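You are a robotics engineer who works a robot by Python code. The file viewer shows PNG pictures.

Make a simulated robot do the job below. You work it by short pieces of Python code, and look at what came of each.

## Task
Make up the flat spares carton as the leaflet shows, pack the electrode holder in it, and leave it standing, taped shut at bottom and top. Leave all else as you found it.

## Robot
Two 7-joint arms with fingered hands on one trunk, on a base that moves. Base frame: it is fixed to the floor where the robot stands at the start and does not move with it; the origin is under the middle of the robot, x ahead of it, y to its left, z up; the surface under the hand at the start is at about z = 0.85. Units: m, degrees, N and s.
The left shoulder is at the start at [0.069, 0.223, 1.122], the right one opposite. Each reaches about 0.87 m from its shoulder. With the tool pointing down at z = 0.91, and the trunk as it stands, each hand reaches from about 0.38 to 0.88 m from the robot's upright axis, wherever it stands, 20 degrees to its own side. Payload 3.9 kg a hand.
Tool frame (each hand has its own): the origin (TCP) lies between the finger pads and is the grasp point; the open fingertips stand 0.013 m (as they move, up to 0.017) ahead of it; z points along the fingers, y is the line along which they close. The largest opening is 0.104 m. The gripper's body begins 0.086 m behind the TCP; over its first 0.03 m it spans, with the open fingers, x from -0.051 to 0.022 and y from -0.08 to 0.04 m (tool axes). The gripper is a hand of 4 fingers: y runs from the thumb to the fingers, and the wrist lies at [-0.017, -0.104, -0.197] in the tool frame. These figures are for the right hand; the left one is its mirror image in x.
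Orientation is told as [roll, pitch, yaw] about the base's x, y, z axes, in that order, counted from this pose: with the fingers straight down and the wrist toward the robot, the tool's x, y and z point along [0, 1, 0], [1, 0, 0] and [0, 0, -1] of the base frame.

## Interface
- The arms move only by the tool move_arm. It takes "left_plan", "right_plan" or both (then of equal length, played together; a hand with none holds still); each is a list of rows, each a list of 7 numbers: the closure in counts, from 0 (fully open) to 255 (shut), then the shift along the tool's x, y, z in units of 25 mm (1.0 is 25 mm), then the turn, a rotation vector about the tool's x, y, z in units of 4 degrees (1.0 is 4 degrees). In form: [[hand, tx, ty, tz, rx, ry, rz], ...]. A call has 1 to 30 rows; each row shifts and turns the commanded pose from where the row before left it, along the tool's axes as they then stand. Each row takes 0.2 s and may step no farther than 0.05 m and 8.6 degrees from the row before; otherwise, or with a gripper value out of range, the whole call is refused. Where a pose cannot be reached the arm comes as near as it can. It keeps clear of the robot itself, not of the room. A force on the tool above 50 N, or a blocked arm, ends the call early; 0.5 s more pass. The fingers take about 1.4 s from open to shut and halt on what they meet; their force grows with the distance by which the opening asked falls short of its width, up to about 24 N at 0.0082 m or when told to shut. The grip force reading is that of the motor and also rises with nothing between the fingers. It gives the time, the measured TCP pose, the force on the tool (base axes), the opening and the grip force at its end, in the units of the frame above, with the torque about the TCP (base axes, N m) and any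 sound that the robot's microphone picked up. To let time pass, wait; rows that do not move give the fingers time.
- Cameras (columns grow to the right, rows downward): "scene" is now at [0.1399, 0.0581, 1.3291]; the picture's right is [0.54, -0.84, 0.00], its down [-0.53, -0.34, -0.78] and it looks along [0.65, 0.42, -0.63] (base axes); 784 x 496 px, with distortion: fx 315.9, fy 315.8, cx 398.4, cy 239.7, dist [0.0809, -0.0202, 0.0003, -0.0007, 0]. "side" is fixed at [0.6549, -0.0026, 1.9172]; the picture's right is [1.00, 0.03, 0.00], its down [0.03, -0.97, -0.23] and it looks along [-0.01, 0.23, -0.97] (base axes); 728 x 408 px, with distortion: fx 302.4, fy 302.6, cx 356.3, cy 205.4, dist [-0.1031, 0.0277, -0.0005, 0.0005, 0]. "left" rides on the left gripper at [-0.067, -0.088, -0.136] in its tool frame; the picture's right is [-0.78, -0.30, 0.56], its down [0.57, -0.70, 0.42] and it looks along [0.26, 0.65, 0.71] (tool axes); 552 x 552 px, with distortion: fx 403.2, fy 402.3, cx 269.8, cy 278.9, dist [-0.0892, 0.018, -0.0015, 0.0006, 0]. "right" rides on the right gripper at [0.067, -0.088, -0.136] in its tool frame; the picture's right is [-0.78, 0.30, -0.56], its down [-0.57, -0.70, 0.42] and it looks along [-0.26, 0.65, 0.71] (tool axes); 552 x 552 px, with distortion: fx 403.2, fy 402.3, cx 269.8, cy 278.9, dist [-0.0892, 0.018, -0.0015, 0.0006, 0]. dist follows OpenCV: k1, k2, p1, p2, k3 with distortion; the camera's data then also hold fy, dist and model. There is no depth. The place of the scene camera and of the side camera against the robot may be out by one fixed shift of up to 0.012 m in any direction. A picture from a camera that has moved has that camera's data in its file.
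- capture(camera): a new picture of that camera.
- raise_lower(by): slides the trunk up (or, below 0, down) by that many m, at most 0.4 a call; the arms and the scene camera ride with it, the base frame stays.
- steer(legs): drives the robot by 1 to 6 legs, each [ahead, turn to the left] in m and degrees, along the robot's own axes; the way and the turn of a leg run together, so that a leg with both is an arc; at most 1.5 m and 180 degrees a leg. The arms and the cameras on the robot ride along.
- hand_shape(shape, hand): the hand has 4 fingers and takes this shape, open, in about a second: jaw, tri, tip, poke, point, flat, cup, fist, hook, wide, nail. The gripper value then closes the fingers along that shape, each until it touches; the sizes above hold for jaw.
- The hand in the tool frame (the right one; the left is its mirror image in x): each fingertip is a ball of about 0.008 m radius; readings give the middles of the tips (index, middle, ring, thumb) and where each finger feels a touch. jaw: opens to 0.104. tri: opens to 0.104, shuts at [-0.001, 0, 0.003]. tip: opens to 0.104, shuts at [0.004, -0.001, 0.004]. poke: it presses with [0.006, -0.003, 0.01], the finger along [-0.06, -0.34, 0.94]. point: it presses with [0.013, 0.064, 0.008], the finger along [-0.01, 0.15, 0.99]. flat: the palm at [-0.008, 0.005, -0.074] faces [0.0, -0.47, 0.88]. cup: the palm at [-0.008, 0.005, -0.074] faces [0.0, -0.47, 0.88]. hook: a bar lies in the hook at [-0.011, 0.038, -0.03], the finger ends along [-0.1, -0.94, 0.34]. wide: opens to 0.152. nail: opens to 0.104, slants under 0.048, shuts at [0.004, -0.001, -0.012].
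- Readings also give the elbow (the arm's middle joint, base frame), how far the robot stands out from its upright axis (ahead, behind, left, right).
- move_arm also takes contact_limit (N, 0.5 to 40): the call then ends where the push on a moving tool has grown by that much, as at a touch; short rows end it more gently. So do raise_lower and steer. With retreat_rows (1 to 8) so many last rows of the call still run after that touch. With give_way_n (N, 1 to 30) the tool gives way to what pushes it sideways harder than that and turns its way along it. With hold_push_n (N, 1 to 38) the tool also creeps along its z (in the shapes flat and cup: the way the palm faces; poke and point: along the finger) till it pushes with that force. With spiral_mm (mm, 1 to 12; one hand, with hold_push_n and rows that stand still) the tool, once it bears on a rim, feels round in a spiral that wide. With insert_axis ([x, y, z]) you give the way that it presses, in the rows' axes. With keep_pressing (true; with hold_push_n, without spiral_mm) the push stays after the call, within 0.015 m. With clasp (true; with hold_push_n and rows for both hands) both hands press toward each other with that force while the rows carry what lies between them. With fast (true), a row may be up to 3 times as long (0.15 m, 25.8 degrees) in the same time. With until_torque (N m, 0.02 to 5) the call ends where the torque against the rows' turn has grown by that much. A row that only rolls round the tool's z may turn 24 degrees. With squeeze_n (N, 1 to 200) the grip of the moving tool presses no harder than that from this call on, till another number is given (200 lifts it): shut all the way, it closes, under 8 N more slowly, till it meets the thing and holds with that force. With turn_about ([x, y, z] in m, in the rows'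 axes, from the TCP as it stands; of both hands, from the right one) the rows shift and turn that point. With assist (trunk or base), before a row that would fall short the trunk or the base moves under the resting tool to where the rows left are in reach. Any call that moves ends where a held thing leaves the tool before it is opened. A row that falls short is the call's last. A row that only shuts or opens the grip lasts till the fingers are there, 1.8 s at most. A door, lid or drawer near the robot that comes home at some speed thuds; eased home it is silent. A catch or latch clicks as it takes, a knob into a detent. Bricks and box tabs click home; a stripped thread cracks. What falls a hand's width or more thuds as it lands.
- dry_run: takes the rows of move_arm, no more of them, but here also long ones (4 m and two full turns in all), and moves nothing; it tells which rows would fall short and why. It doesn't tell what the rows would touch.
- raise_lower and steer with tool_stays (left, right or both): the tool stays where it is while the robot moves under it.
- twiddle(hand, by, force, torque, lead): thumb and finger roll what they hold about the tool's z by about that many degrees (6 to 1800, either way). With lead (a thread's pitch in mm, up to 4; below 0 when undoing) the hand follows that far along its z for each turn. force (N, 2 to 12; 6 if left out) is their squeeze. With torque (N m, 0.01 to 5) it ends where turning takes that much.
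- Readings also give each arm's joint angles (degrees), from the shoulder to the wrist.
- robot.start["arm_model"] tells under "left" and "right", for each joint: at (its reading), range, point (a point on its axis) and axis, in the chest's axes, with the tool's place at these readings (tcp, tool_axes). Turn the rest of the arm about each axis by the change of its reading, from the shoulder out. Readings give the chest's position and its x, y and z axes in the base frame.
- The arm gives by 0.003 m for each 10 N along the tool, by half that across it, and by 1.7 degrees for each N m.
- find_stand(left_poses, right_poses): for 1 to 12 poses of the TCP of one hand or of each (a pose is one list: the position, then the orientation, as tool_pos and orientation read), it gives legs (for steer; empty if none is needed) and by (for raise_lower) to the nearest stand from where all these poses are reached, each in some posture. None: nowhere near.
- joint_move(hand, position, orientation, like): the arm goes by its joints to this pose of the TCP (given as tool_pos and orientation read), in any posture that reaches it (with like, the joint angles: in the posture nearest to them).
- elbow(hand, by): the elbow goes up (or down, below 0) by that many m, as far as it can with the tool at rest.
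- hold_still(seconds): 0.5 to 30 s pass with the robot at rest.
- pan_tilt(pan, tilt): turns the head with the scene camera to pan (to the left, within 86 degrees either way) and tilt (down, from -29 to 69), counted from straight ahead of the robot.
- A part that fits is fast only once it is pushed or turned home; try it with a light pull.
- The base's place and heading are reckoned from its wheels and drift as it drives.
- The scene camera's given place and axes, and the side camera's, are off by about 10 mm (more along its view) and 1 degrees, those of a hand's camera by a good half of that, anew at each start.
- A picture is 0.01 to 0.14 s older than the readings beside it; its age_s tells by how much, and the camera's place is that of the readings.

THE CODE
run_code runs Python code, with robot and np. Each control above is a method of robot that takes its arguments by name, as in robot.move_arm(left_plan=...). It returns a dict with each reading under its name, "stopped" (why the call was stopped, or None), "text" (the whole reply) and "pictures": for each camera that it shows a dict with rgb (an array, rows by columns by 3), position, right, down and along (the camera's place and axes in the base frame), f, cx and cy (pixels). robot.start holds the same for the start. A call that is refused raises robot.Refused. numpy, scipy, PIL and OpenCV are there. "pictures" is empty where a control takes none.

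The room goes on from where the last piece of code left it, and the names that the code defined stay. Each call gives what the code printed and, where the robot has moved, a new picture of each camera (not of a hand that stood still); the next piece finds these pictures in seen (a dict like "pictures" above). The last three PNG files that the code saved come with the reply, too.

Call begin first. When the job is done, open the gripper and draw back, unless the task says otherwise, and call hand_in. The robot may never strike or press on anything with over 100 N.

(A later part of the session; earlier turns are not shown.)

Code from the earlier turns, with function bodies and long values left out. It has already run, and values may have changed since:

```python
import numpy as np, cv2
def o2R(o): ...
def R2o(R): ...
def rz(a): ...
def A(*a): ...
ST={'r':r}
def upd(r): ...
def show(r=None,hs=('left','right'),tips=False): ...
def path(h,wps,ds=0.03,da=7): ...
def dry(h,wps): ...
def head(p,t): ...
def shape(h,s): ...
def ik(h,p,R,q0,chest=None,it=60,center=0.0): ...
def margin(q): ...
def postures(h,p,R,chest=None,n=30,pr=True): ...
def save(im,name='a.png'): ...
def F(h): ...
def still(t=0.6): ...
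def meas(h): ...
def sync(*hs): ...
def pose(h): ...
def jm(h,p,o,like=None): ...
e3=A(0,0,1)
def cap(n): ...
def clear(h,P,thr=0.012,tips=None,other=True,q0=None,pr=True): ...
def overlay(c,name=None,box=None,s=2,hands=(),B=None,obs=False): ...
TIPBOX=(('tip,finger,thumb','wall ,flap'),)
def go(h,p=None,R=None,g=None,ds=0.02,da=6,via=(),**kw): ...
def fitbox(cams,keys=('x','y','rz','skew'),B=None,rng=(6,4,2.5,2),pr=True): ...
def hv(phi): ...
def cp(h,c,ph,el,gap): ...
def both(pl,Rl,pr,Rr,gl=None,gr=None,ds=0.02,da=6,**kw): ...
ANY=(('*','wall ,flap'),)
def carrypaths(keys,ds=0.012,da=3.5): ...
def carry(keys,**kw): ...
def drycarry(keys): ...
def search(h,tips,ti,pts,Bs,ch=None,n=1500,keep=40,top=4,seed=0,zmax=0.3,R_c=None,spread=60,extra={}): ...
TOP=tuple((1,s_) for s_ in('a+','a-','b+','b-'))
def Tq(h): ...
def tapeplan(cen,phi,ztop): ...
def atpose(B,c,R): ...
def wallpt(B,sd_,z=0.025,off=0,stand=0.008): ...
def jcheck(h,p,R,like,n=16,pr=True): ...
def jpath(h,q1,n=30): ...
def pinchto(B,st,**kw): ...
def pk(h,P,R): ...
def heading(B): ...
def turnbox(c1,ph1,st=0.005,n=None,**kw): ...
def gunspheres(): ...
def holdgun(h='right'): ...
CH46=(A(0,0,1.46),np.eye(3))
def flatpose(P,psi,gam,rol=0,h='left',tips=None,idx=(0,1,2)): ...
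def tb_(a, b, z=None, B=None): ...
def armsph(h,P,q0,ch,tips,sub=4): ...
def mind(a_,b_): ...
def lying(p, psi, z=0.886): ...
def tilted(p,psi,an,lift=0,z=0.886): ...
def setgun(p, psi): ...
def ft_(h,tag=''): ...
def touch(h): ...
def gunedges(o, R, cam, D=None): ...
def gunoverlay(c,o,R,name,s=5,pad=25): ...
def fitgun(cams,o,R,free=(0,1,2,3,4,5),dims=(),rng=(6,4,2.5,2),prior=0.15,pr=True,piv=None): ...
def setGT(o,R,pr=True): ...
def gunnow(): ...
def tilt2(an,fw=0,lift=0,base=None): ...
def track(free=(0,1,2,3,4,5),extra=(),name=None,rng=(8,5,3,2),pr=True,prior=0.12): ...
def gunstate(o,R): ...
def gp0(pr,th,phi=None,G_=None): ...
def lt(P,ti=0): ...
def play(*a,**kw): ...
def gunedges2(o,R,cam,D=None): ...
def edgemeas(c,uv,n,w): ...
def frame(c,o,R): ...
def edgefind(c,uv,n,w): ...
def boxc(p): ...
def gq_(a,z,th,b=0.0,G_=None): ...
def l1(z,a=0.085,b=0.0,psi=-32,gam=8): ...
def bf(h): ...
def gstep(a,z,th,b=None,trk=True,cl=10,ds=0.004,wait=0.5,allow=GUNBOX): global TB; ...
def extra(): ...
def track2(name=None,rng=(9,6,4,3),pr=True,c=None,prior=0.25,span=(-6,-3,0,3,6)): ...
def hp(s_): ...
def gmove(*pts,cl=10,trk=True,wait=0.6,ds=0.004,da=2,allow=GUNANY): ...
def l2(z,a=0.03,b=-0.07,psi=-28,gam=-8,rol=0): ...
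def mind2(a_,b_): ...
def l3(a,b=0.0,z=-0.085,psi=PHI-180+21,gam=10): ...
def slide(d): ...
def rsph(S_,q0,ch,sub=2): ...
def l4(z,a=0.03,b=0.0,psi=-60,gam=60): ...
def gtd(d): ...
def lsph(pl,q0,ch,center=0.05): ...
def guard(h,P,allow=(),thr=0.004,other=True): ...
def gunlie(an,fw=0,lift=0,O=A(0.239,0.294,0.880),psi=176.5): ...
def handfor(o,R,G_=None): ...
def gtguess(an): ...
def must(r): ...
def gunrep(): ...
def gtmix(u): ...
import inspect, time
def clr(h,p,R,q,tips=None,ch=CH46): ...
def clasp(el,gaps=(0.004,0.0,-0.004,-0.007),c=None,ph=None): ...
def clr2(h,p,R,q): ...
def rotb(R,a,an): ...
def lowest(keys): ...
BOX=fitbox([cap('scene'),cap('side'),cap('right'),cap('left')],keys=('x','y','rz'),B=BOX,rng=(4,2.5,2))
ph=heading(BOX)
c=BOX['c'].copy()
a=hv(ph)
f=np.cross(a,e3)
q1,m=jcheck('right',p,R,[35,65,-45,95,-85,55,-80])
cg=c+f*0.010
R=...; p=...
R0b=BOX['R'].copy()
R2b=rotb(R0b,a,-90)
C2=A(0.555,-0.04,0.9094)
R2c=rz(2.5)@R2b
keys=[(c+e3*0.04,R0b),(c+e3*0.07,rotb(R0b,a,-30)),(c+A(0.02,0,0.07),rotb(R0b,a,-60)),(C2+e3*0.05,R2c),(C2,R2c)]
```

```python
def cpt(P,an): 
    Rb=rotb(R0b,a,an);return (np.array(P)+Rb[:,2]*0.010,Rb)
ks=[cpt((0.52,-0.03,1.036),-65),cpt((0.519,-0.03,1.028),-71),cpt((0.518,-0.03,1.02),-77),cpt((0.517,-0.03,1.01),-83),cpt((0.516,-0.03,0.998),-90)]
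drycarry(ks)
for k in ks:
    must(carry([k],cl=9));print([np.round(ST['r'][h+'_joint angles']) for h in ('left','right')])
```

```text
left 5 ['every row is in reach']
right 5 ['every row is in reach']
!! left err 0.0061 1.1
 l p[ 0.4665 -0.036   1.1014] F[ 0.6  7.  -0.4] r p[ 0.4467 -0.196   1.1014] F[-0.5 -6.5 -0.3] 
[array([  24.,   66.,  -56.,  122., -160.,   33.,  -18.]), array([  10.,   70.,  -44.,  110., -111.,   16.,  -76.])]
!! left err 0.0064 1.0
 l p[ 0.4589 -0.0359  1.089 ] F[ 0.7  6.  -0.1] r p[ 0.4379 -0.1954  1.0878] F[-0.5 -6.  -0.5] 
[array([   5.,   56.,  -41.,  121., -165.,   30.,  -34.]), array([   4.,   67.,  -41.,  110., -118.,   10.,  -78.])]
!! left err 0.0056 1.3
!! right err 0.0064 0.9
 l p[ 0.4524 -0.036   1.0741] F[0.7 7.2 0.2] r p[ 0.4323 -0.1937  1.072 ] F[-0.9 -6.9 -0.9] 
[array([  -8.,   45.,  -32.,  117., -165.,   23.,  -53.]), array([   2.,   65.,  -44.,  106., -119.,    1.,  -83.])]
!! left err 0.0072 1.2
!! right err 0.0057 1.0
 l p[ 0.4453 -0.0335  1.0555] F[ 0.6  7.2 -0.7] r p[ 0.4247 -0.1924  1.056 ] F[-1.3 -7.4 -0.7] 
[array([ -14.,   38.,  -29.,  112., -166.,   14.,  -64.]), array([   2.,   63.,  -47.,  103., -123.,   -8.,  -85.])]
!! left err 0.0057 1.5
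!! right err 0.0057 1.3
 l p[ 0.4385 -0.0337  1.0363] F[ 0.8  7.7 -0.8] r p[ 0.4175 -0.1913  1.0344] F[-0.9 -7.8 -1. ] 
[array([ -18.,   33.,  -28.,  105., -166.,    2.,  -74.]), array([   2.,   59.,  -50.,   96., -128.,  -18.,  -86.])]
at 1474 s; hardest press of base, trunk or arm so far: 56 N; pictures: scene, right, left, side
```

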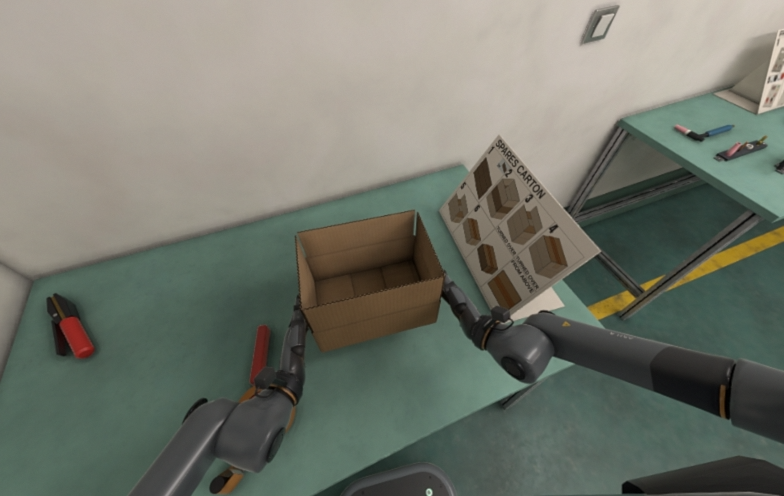

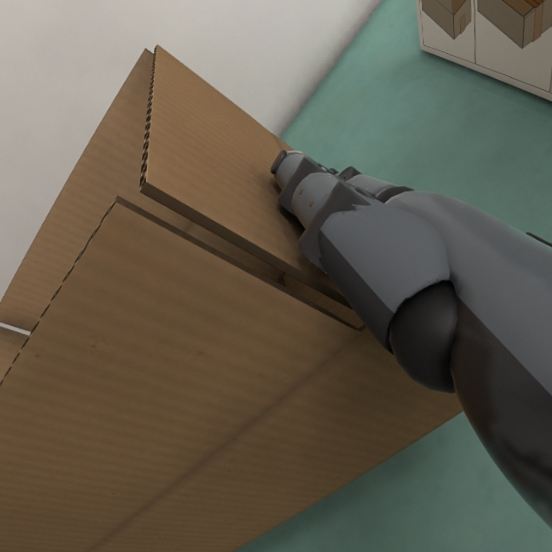

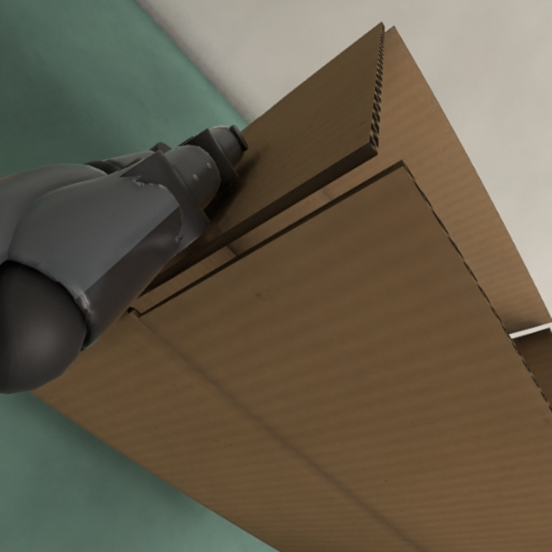

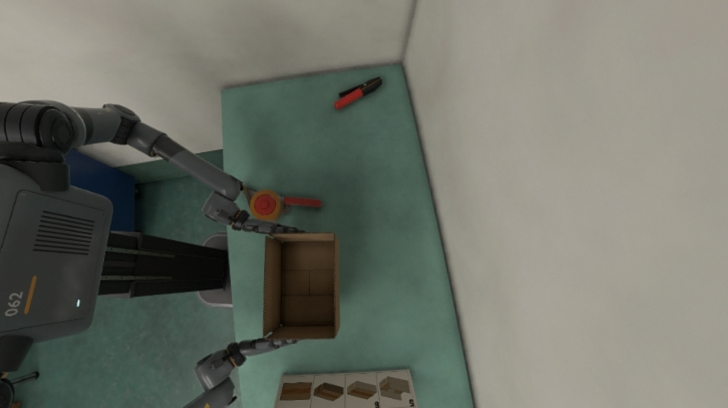

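```python
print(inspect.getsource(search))
for k in ['SS','SL','SB','SR','IN','TOP','OF','OFB','CV','PH']:
    v=globals()[k]
    try: print(k,[(s_[0],s_[1],np.round(R2o(s_[2])),s_[3]) for s_ in v])
    except Exception: print(k,str(v)[:400])
for k in ['RL','RR','RL2','RR2']: print(k,np.round(R2o(globals()[k])))
import linecache
ks_=[k for k in linecache.cache if k.startswith('code')];print(len(ks_),ks_[:3],ks_[-3:])
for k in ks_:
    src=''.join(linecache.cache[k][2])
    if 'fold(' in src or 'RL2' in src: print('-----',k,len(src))
```

```text
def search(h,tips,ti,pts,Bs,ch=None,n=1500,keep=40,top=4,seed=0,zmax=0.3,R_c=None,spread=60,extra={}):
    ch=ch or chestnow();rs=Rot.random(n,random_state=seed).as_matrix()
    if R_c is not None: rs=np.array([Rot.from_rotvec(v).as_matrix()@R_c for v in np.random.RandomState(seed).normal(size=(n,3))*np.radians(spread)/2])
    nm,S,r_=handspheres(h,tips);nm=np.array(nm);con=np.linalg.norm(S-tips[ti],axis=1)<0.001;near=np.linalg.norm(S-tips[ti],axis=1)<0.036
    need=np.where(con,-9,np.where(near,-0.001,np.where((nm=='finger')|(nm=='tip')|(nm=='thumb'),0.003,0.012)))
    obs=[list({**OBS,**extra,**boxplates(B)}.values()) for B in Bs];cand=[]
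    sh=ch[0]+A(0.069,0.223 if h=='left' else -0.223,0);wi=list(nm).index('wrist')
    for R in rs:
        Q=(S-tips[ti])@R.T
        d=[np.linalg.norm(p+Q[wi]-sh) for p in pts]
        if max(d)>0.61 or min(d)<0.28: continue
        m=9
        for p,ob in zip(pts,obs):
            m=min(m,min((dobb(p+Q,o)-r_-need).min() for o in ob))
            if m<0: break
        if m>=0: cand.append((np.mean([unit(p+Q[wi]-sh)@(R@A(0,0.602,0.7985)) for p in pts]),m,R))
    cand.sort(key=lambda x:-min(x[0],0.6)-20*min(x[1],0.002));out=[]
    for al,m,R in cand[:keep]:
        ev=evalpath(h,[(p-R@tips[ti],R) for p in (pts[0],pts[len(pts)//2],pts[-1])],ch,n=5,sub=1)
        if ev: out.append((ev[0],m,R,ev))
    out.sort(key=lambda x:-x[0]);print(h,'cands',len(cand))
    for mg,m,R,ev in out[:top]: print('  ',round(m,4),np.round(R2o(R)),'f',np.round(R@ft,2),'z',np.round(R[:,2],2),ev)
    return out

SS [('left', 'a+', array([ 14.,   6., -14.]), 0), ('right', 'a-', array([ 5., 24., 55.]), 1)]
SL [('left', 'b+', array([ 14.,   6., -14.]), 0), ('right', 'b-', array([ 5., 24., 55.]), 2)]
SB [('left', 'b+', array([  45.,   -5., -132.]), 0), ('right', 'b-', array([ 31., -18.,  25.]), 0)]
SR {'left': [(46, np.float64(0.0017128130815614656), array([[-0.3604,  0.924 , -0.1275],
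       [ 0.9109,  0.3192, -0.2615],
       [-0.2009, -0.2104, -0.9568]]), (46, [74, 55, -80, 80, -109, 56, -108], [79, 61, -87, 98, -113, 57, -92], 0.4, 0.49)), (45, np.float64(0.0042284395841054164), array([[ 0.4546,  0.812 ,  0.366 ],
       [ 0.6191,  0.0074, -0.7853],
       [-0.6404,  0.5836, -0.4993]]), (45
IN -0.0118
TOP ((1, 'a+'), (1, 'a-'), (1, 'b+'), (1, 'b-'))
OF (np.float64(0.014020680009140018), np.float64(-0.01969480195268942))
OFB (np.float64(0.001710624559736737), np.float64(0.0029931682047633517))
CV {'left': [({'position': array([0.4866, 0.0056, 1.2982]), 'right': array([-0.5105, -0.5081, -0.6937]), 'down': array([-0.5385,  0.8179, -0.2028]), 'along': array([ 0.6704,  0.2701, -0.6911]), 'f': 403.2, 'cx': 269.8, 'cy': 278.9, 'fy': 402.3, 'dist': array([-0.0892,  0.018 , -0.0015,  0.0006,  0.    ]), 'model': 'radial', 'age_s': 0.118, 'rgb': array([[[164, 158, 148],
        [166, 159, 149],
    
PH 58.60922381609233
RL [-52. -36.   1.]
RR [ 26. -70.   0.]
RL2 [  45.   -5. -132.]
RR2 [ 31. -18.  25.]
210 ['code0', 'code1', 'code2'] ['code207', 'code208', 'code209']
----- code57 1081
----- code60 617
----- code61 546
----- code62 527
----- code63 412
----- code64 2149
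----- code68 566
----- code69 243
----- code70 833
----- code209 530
at 1474 s; hardest press of base, trunk or arm so far: 56 N; pictures: none, as the robot has not moved
```

```python
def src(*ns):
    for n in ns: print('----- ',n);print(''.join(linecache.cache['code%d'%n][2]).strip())
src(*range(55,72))
```

```text
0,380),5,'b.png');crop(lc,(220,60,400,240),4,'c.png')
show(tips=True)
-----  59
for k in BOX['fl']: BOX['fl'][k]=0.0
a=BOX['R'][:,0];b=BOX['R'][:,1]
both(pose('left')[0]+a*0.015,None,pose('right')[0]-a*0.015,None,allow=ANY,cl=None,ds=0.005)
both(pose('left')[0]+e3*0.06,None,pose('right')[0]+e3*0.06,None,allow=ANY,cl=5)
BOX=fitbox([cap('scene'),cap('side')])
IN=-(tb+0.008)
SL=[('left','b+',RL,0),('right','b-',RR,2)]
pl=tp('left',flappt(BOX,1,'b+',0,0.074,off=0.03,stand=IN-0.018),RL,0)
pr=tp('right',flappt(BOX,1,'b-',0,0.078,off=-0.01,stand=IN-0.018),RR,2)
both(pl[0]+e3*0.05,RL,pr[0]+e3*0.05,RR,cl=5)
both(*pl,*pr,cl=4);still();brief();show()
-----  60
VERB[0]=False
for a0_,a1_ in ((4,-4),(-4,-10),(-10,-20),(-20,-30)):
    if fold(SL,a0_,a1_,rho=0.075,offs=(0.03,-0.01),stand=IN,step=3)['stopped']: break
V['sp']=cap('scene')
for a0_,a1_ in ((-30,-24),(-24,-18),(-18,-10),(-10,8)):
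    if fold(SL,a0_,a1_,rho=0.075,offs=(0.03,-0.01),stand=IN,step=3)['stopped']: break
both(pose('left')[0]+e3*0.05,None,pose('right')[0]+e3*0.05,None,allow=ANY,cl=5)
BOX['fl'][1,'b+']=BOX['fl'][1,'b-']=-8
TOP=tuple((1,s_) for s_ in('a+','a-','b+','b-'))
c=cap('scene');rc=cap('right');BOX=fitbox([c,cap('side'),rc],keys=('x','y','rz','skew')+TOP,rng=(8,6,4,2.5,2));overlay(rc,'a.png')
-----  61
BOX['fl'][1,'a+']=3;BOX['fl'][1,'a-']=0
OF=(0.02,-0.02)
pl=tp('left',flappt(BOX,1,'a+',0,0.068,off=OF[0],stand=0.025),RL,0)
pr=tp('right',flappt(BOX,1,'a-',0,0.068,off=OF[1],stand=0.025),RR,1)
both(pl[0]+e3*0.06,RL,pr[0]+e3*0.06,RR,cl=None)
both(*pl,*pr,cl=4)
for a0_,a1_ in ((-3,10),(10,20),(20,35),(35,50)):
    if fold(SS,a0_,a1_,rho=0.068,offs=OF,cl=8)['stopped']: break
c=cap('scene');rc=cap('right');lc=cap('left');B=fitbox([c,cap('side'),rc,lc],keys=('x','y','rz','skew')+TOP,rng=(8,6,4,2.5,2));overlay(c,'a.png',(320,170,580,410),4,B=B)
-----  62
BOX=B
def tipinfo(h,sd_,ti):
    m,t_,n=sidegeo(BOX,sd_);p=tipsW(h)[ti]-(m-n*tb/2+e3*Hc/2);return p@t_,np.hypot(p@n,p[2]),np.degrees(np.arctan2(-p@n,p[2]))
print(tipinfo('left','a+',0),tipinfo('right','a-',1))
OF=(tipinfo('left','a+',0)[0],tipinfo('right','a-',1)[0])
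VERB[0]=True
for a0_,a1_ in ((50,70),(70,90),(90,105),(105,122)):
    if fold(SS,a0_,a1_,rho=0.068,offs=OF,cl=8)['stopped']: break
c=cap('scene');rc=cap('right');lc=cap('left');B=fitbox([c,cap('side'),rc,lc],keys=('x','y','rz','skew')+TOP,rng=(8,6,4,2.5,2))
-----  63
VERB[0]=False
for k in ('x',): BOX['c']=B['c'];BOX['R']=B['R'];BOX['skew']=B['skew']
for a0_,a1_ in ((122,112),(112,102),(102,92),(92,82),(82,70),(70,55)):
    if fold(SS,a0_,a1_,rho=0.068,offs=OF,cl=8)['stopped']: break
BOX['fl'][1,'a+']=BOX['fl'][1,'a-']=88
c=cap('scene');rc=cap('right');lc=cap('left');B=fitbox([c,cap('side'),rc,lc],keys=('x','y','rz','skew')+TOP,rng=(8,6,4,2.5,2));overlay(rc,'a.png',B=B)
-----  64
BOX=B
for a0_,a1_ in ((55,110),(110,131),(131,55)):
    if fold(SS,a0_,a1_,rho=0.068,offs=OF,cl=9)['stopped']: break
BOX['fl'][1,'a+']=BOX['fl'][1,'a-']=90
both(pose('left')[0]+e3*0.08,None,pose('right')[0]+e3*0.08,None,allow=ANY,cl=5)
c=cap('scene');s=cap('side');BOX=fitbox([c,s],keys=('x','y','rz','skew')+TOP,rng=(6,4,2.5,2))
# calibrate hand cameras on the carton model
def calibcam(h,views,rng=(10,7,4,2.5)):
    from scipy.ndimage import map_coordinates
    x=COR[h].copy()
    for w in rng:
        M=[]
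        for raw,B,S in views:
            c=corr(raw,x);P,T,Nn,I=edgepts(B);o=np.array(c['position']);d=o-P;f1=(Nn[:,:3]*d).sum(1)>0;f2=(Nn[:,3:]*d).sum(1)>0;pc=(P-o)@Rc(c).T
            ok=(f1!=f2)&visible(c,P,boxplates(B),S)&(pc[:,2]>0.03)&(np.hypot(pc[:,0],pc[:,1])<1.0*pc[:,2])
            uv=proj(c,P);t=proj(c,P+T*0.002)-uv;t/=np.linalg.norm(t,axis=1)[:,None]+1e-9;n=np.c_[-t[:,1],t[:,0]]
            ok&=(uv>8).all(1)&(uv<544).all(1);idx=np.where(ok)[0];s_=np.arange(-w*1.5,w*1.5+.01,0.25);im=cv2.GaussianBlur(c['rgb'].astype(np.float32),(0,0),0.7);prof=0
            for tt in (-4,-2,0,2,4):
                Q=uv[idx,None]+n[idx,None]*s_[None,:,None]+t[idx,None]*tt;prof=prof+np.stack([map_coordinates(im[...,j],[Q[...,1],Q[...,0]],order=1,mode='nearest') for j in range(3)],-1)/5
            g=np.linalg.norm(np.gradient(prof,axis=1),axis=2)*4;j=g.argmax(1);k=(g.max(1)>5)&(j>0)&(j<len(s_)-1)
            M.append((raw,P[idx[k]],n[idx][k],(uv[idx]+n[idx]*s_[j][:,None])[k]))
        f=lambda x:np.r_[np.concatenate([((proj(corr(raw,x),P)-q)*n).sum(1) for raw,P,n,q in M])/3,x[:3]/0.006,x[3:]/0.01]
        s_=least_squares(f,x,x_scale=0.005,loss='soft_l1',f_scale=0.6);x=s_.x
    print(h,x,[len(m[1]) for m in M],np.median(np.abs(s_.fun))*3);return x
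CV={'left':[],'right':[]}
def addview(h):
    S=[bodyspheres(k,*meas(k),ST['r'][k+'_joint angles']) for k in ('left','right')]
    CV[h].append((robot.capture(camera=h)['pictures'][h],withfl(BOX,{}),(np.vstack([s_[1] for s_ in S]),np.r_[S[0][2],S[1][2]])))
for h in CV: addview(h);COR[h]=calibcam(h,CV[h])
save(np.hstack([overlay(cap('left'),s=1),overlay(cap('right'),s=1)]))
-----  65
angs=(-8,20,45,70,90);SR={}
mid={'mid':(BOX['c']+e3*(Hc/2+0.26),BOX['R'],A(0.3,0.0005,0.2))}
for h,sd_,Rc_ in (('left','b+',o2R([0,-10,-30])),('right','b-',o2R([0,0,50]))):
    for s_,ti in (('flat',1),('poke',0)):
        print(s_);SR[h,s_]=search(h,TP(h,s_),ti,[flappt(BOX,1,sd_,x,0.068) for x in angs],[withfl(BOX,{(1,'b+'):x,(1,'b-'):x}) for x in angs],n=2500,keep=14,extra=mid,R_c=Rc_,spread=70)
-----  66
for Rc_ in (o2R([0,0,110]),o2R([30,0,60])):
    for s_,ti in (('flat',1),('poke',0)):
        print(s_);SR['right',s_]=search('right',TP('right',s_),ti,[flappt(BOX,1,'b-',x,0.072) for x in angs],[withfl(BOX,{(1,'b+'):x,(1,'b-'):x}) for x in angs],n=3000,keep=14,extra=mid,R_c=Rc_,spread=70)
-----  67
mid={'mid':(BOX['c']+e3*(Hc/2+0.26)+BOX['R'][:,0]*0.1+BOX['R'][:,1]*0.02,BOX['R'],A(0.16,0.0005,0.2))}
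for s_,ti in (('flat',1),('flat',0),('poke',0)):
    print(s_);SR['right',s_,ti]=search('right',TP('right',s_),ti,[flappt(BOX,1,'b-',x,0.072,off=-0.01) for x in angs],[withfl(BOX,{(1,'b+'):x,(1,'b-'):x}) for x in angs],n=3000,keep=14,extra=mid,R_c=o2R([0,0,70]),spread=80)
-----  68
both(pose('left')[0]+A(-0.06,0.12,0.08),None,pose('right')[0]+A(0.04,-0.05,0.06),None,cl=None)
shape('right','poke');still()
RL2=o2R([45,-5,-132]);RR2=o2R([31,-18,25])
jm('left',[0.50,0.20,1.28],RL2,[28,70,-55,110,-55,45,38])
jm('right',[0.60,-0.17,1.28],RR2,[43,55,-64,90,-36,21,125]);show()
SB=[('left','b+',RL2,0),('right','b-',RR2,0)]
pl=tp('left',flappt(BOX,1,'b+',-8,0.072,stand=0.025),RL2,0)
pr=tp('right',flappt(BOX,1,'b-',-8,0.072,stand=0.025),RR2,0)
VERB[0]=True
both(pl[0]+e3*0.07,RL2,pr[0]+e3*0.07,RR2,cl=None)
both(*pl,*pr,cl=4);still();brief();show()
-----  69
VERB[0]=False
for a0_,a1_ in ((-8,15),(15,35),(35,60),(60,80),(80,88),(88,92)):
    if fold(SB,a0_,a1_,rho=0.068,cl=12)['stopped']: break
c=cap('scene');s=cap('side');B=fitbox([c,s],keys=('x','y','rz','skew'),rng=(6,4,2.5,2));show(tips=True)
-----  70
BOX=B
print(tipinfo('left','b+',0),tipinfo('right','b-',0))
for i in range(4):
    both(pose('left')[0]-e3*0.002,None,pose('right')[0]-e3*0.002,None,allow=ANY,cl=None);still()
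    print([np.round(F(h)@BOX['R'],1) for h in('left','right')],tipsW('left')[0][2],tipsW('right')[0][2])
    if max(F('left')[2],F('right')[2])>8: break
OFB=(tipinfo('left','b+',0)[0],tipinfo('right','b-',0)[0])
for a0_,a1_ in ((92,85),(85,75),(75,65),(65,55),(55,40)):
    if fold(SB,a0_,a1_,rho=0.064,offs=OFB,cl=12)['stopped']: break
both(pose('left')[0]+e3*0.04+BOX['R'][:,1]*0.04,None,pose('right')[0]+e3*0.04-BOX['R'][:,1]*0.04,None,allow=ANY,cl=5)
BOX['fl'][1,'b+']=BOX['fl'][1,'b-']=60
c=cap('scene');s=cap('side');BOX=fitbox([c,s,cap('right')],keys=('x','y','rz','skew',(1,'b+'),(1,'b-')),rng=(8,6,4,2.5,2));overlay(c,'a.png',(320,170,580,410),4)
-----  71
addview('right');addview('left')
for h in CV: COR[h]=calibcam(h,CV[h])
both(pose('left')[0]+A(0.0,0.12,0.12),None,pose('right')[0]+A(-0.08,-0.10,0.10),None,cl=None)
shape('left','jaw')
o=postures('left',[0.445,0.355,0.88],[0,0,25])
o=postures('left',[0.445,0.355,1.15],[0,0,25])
at 1474 s; hardest press of base, trunk or arm so far: 56 N; pictures: none, as the robot has not moved
```

```python
QL=np.array(ST['r']['left_joint angles']);QR=np.array(ST['r']['right_joint angles']);Rup=BOX['R'].copy();ph=heading(BOX);print(ph,BOX['c'])
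for cx,cy,ph_ in ((0.56,-0.03,60),(0.56,-0.05,60),(0.57,-0.05,70),(0.56,-0.04,80)):
    keys=[(A(0.54,-0.035,0.97),rz((ph_-ph)*0.3)@Rup),(A(cx,cy,0.96),rz(ph_-ph)@Rup),(A(cx,cy,0.905),rz(ph_-ph)@Rup)]
    P,B=carrypaths(keys,0.02,5);print(cx,cy,ph_)
    for h in P:
        w=clear(h,P[h],thr=0.025,pr=False,other=False);q=np.array(ST['r'][h+'_joint angles'],float)
        for p,R in P[h]: q,e,pts=ik(h,p,R,q,it=20,center=0.05)
        print('  ',h,np.round(q),np.round(pts[5],2),{k:v for k,v in w.items() if 'wall a' not in k[1] and 'wall b' not in k[1] and 'flap' not in k[1]})
    drycarry(keys)
```

```text
93.56539629550876 [ 0.516 -0.03   0.988]
0.56 -0.03 60
   left [  52.   32. -111.   41. -133.  -52.  -47.] [0.46 0.28 1.  ] {('wrist', 'gun roll'): (0.023, 10)}
   right [ -13.   17.  -42.   75. -107.  -36. -131.] [ 0.24 -0.1   1.  ] {}
left 7 ['every row is in reach']
right 7 ['every row is in reach']
0.56 -0.05 60
   left [  52.   31. -110.   42. -132.  -50.  -48.] [0.46 0.26 1.  ] {('wrist', 'gun handle'): (0.024, 10), ('wrist', 'gun roll'): (0.024, 10)}
   right [ -13.   20.  -41.   76. -106.  -36. -129.] [ 0.24 -0.12  1.  ] {}
left 7 ['every row is in reach']
right 7 ['every row is in reach']
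0.57 -0.05 70
   left [  45.   38.  -99.   54. -128.  -39.  -61.] [0.42 0.24 1.  ] {('wrist', 'gun roll'): (0.022, 8)}
   right [  -6.   31.  -46.   76. -109.  -30. -117.] [ 0.27 -0.17  1.  ] {}
left 6 ['every row is in reach']
right 6 ['every row is in reach']
0.56 -0.04 80
   left [  29.   42.  -80.   66. -125.  -30.  -77.] [0.36 0.22 1.  ] {('flange', 'gun roll'): (0.024, 6), ('wrist', 'gun roll'): (0.023, 6)}
   right [   4.   42.  -56.   76. -113.  -29. -103.] [ 0.28 -0.21  1.  ] {}
left 5 ['every row is in reach']
right 5 ['every row is in reach']
at 1474 s; hardest press of base, trunk or arm so far: 56 N; pictures: scene, side
```

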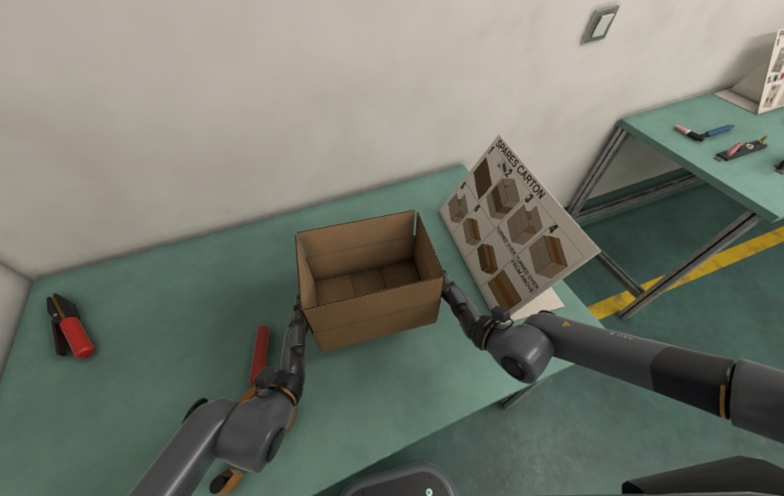

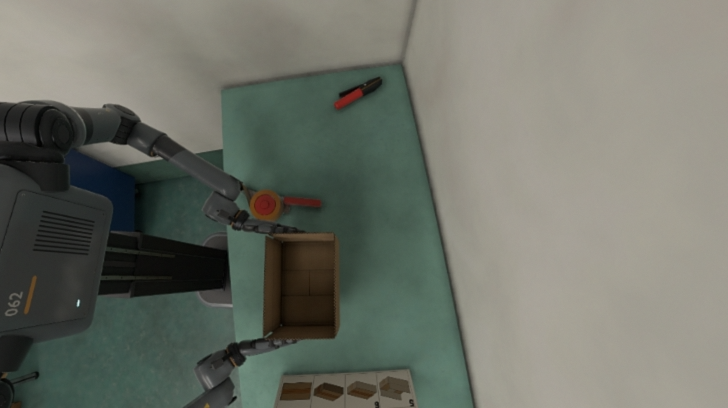

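```python
def qq(): return [np.round(ST['r'][h+'_joint angles']).astype(int).tolist() for h in ('left','right')]
C3=A(0.565,-0.025,0);R3=rz(60-ph)@Rup
for P_,hh in (((0.535,-0.03,0.97),86),((0.55,-0.03,0.96),77),((0.56,-0.028,0.955),68),((C3[0],C3[1],0.95),60),((C3[0],C3[1],0.92),60)):
    must(carry([(A(*P_),rz(hh-ph)@Rup)],cl=8));print(qq())
    assert min(q[1] for q in qq())>6
for z in (0.913,0.909,0.906,0.904,0.902):
    must(carry([(C3+e3*z,R3)],ds=0.003,cl=5));print(z,F('left')[2]+F('right')[2])
    if F('left')[2]+F('right')[2]>1.5: break
```

```text
!! left err 0.0072 1.4
!! right err 0.0051 1.3
 l p[ 0.4687 -0.0286  1.0175] F[ 1.9  8.  -0.6] r p[ 0.4287 -0.1828  1.0172] F[-2.2 -7.8 -0.6] 
[[-1, 44, -40, 95, -157, -6, -69], [-7, 47, -41, 93, -125, -16, -99]]
!! left err 0.0088 1.4
 l p[ 0.4986 -0.0244  1.0084] F[ 2.8  6.9 -0.9] r p[ 0.437  -0.1688  1.0059] F[-3.1 -7.1 -0.4] 
[[20, 52, -60, 84, -153, -16, -59], [-16, 32, -32, 92, -123, -14, -114]]
!! left err 0.0056 1.4
 l p[ 0.5257 -0.0203  1.0037] F[ 3.6  5.5 -0.3] r p[ 0.4416 -0.1546  1.0029] F[-3.1 -5.  -0.6] 
[[37, 52, -78, 73, -153, -27, -48], [-22, 16, -26, 90, -124, -14, -126]]
!! left err 0.0074 1.3
 l p[ 0.5476 -0.0153  0.9983] F[ 4.6  6.  -1.1] r p[ 0.4446 -0.1366  0.9986] F[-4.3 -5.2 -0.2] 
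[[48, 46, -90, 60, -155, -39, -40], [-26, 3, -24, 87, -128, -19, -131]]
Traceback (most recent call last):
  File "code213", line 6, in <module>
    assert min(q[1] for q in qq())>6
           ^^^^^^^^^^^^^^^^^^^^^^^^^
AssertionError
at 1484 s; hardest press of base, trunk or arm so far: 56 N; pictures: scene, right, left, side
```

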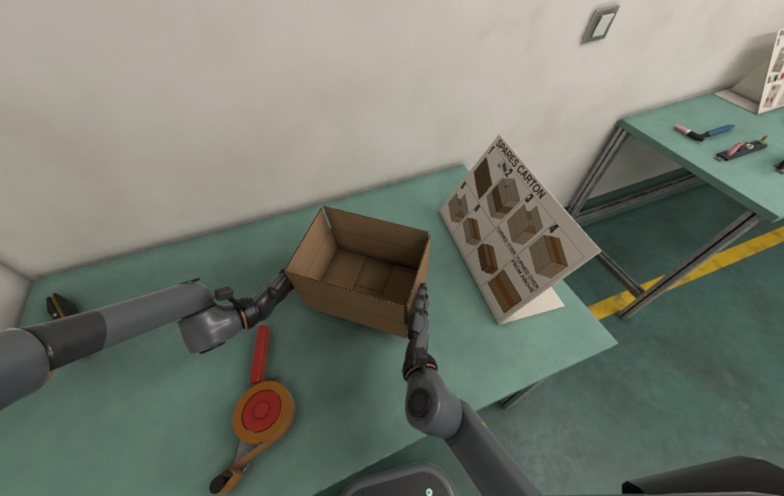

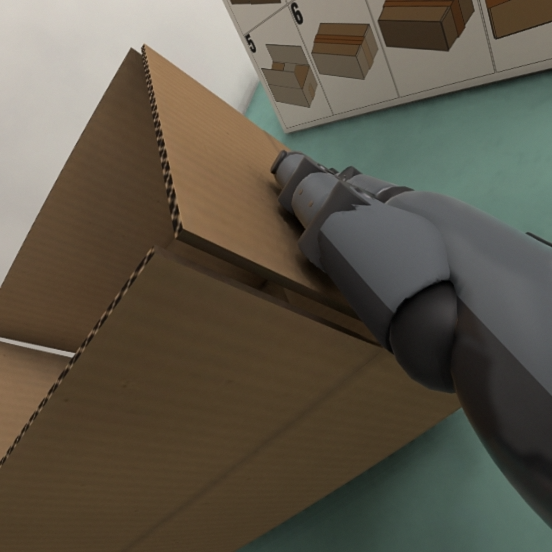

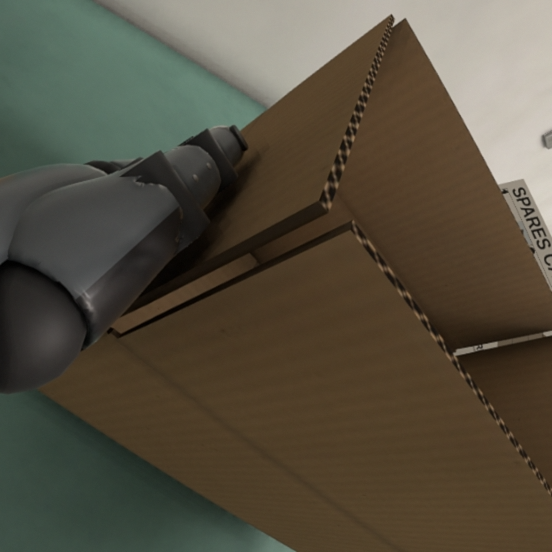

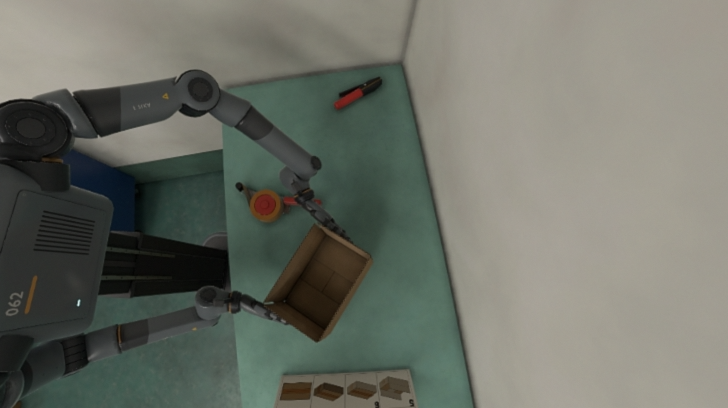

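```python
print(ST['r']['right_elbow'])
upd(robot.elbow(hand='right',by=0.02));still(0.5);print(qq(),ST['r']['right_elbow'],np.round(F('left'),1),np.round(F('right'),1),meas('right')[0]-pose('right')[0])
```

```text
[-0.0406, -0.224, 1.1827]
[[48, 46, -90, 60, -155, -39, -40], [3, 33, -68, 86, -73, -56, -142]] [0.0958, -0.3554, 1.1978] [ 3.4  5.7 -0.4] [-3.3 -5.6 -0.5] [-0.001  -0.0026 -0.0013]
at 1486 s; hardest press of base, trunk or arm so far: 56 N; pictures: scene, side
```

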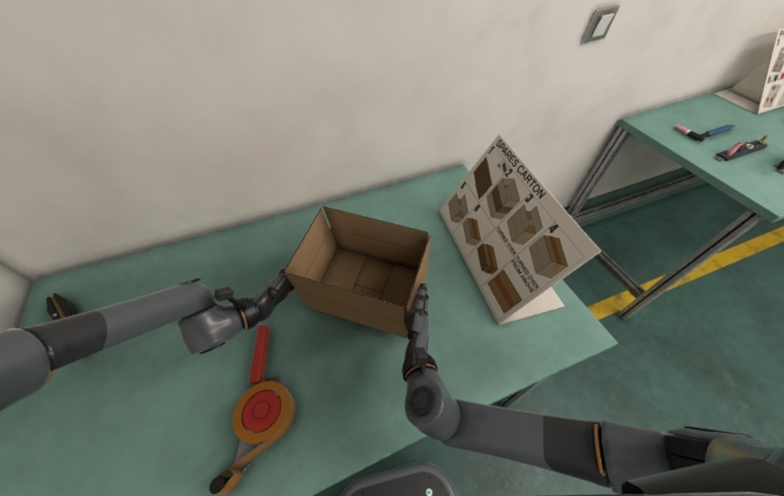

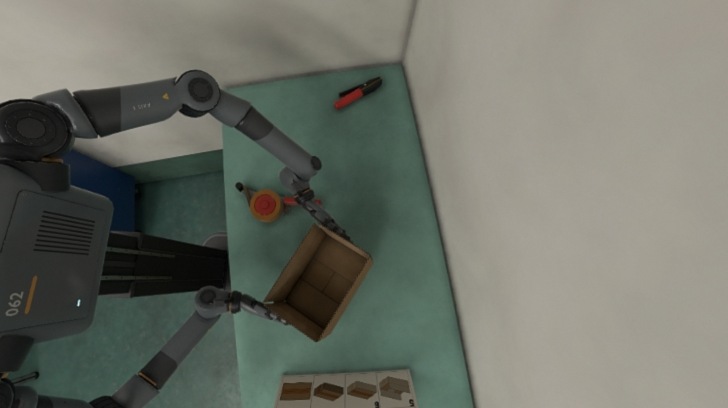

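```python
must(carry([(C3+e3*0.92,R3)],ds=0.008,cl=6));print(qq())
for z in (0.913,0.909,0.906,0.904,0.902):
    must(carry([(C3+e3*z,R3)],ds=0.003,cl=5));print(z,F('left')[2]+F('right')[2])
    if F('left')[2]+F('right')[2]>1.5: break
```

```text
!! left err 0.0073 1.2
!! right err 0.0055 1.0
 l p[ 0.5468 -0.0147  0.9698] F[ 4.1  5.3 -0.4] r p[ 0.4439 -0.1383  0.9667] F[-4.4 -4.9 -0.9] 
[[48, 39, -96, 48, -149, -45, -42], [4, 30, -69, 78, -76, -56, -136]]
!! left err 0.0055 1.1
 l p[ 0.5467 -0.0152  0.9615] F[3.9 4.9 0. ] r p[ 0.4442 -0.1374  0.9614] F[-3.9 -5.  -1.1] 
0.913 -1.0799999999999998
!! left err 0.0081 1.3
 l p[ 0.5481 -0.0148  0.9567] F[ 4.4  5.3 -0.1] r p[ 0.4438 -0.1376  0.9561] F[-4.5 -5.7 -0.5] 
0.909 -0.6100000000000001
!! left err 0.0056 1.3
!! right err 0.0051 1.2
 l p[ 0.5458 -0.016   0.9554] F[4.7 4.3 0.8] r p[ 0.4436 -0.1378  0.9534] F[-4.3 -5.4 -0.6] 
0.906 0.16999999999999993
!! left err 0.0062 1.4
 l p[ 0.5461 -0.0151  0.9539] F[3.7 5.8 2.9] r p[ 0.444  -0.1361  0.952 ] F[-3.  -5.6  1.1] 
0.904 3.92
at 1495 s; hardest press of base, trunk or arm so far: 56 N; pictures: scene, right, left, side
```

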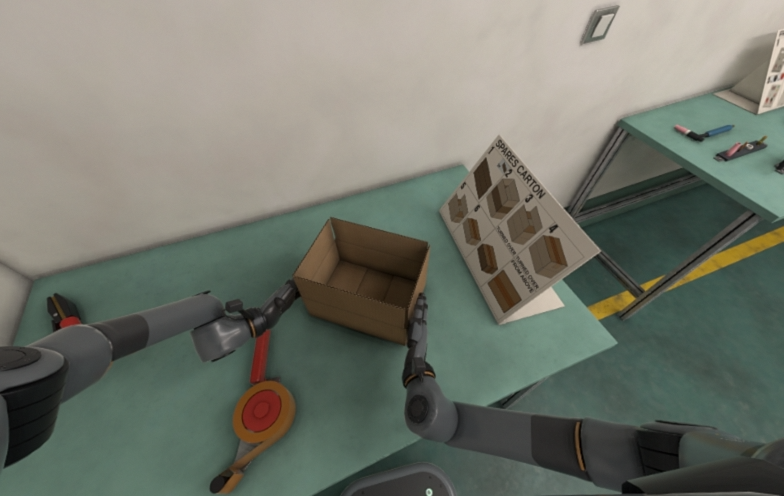

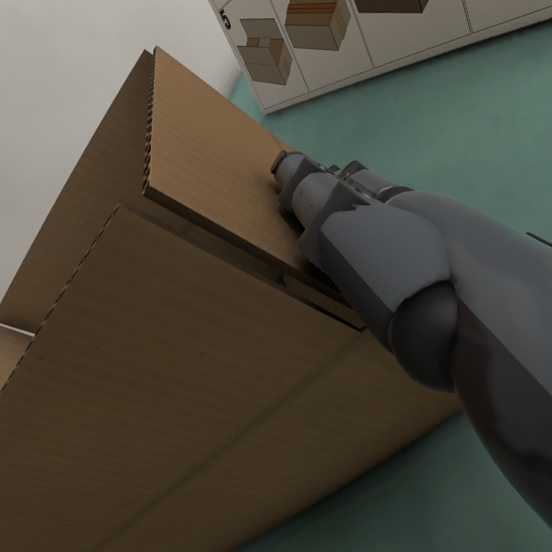

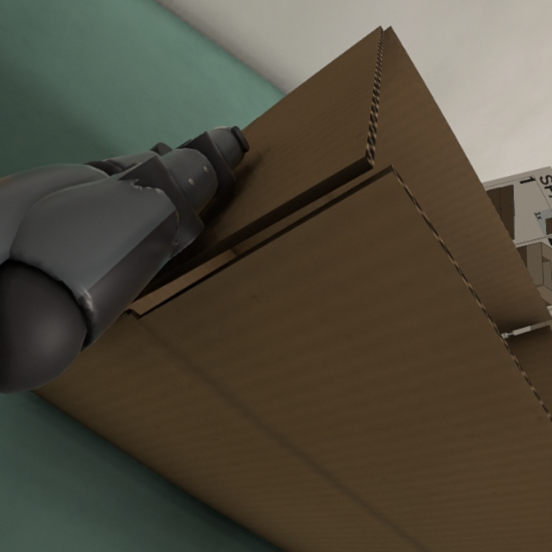

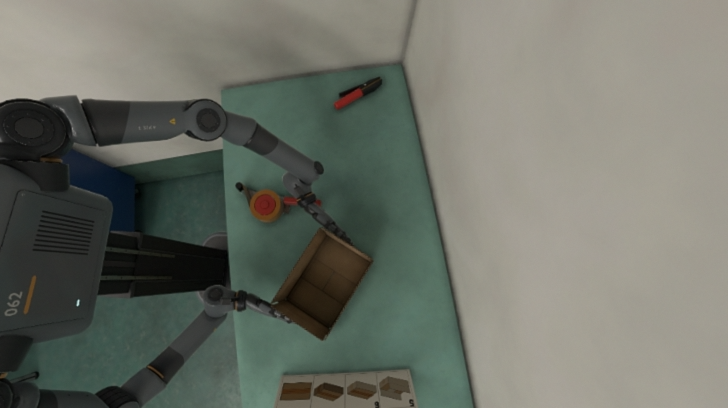

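```python
a=hv(60)
must(both(pose('left')[0]+a*0.012+e3*0.001,None,pose('right')[0]-a*0.012+e3*0.001,None,allow=ANY,cl=None,ds=0.003))
must(both(pose('left')[0]+a*0.025+e3*0.004,None,pose('right')[0]-a*0.025,None,allow=ANY,cl=None,ds=0.008));still(0.5);sync()
BOX=dict(c=C3+e3*0.906,R=rz(60),skew=0.0,fl={(1,'a+'):-5.,(1,'a-'):-5.,(1,'b+'):0.,(1,'b-'):0.,(-1,'a+'):92.,(-1,'a-'):92.,(-1,'b+'):90.,(-1,'b-'):90.})
must(both(pose('left')[0]+a*0.03+e3*0.16,None,pose('right')[0]+A(0.04,-0.09,0.16),None,allow=TIPBOX,cl=5));still(0.5);print(qq())
cs=[cap(n) for n in ('scene','side','left','right')]
BOX=fitbox(cs,keys=('x','y','z','rz','skew')+TOP,B=BOX,rng=(8,6,4,2.5,2));print(BOX['c'],heading(BOX))
overlay(cs[0],'a.png',(260,180,470,370),5)
```

```text
[[70, 60, -111, 73, -141, -44, -37], [0, 62, -59, 113, -60, -50, -144]]
box c [ 0.5496 -0.1249  0.9015] skew -0.3 a [0.653 0.758 0.   ] c [0. 0. 1.] n [245, 262, 99, 84] med 0.58 {(1, 'a+'): np.float64(2.9), (1, 'a-'): np.float64(-1.0), (1, 'b+'): np.float64(-0.5), (1, 'b-'): np.float64(1.2)}
[ 0.5631 -0.0246  0.9015] 59.567034435446345
at 1506 s; hardest press of base, trunk or arm so far: 56 N; pictures: scene, right, left, side, a.png
```

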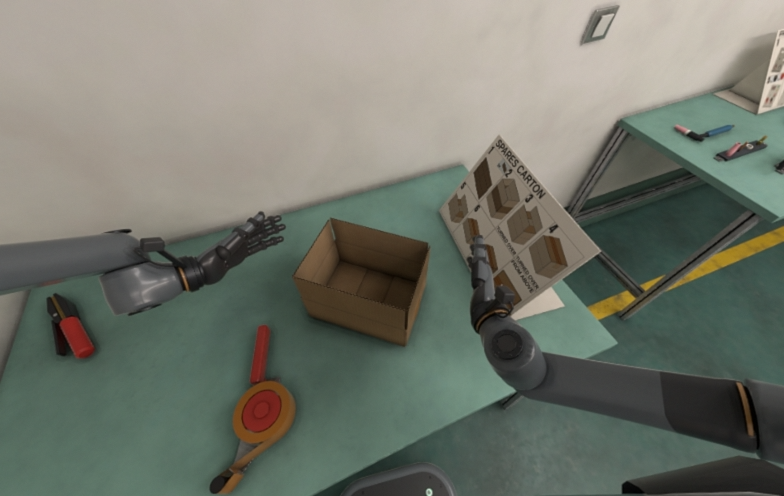

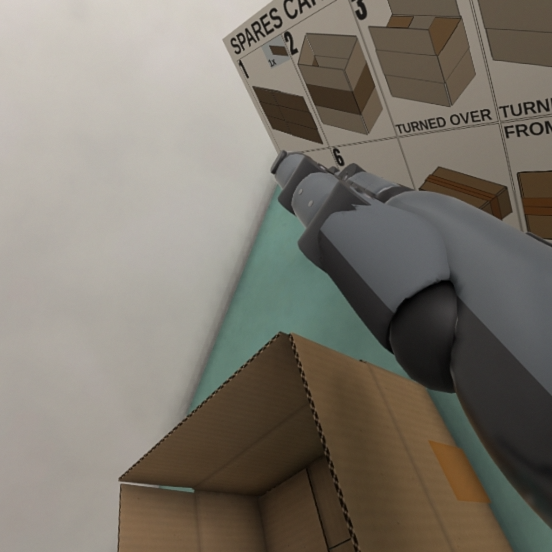

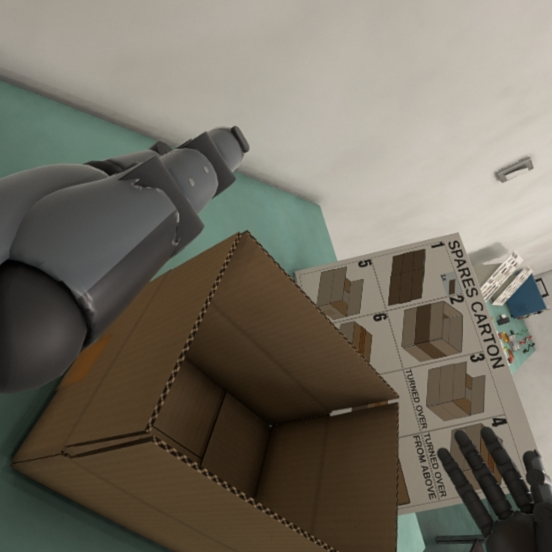

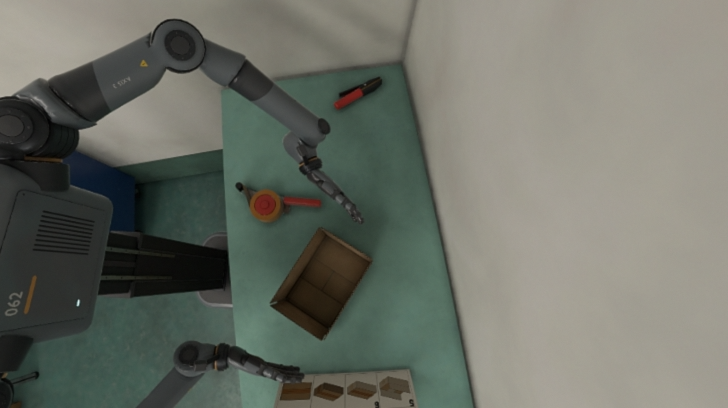

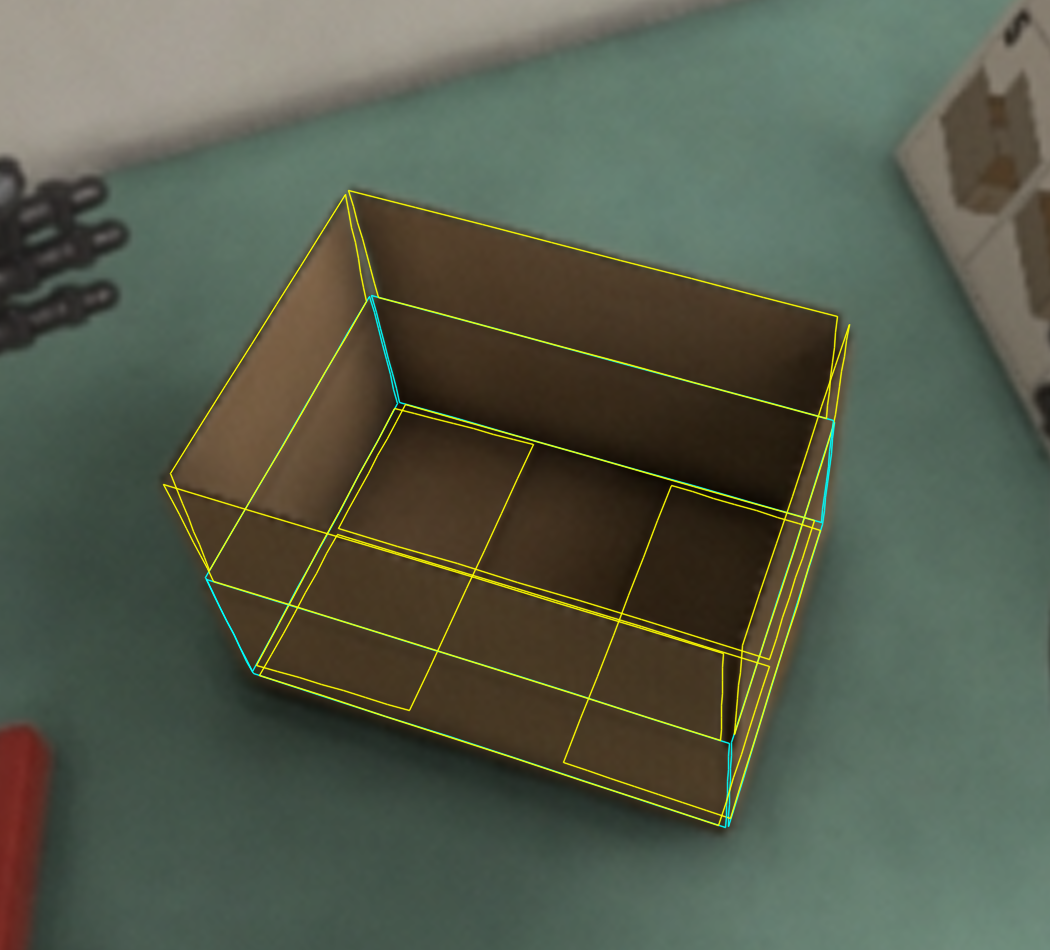

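```python
BOX['c'][2]=0.904;BOX['fl'][1,'a+']=0.;BOX['skew']=0.
p,R=pose('right');must(go('right',p+A(0.02,-0.06,0.10),R,cl=5))
head(35,48)
shape('left','jaw');still(0.5)
Rv_=o2R([0,-15,0]);pv_=A(0.50,0.52,1.08)
print(dry('left',[(A(0.50,0.33,1.14),o2R([0,-30,-20])),(pv_,Rv_)]).split('\n')[0]);clear('left',path('left',[(A(0.50,0.33,1.14),o2R([0,-30,-20])),(pv_,Rv_)],.02,6));print(np.round(R2o(pose('left')[1])),qq())
postures('left',pv_,Rv_)
c=cap('scene');save(c['rgb'],'a.png')
```

```text
every row is in reach
clear left n 26 margin 0 err 0.001 q [  35.  101.  -76.   90. -140.   -6. -118.] {}
[-82.  19.  -7.] [[70, 60, -111, 73, -141, -44, -37], [-2, 84, -47, 128, -47, -46, -141]]
   [-20.  82. -18.  90. -24.   3. 104.] m46 elbow [0.05 0.51 1.41]
   [-20.  79. -13.  86. -50.   8. 126.] m46 elbow [0.04 0.5  1.39]
   [-23.  79. -13. 100.  28.  -8.  49.] m43 elbow [0.03 0.5  1.4 ]
   [ -4.  17.  31. 104.  42. -62. -29.] m40 elbow [0.08 0.32 1.18]
   [-22.  57.   5. 104.  53. -29.   5.] m40 elbow [0.01 0.47 1.31]
   [  -8.   26.   36.   86. -119.   55.  134.] m38 elbow [0.05 0.37 1.2 ]
at 1514 s; hardest press of base, trunk or arm so far: 56 N; pictures: scene, right, left, side, a.png
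```

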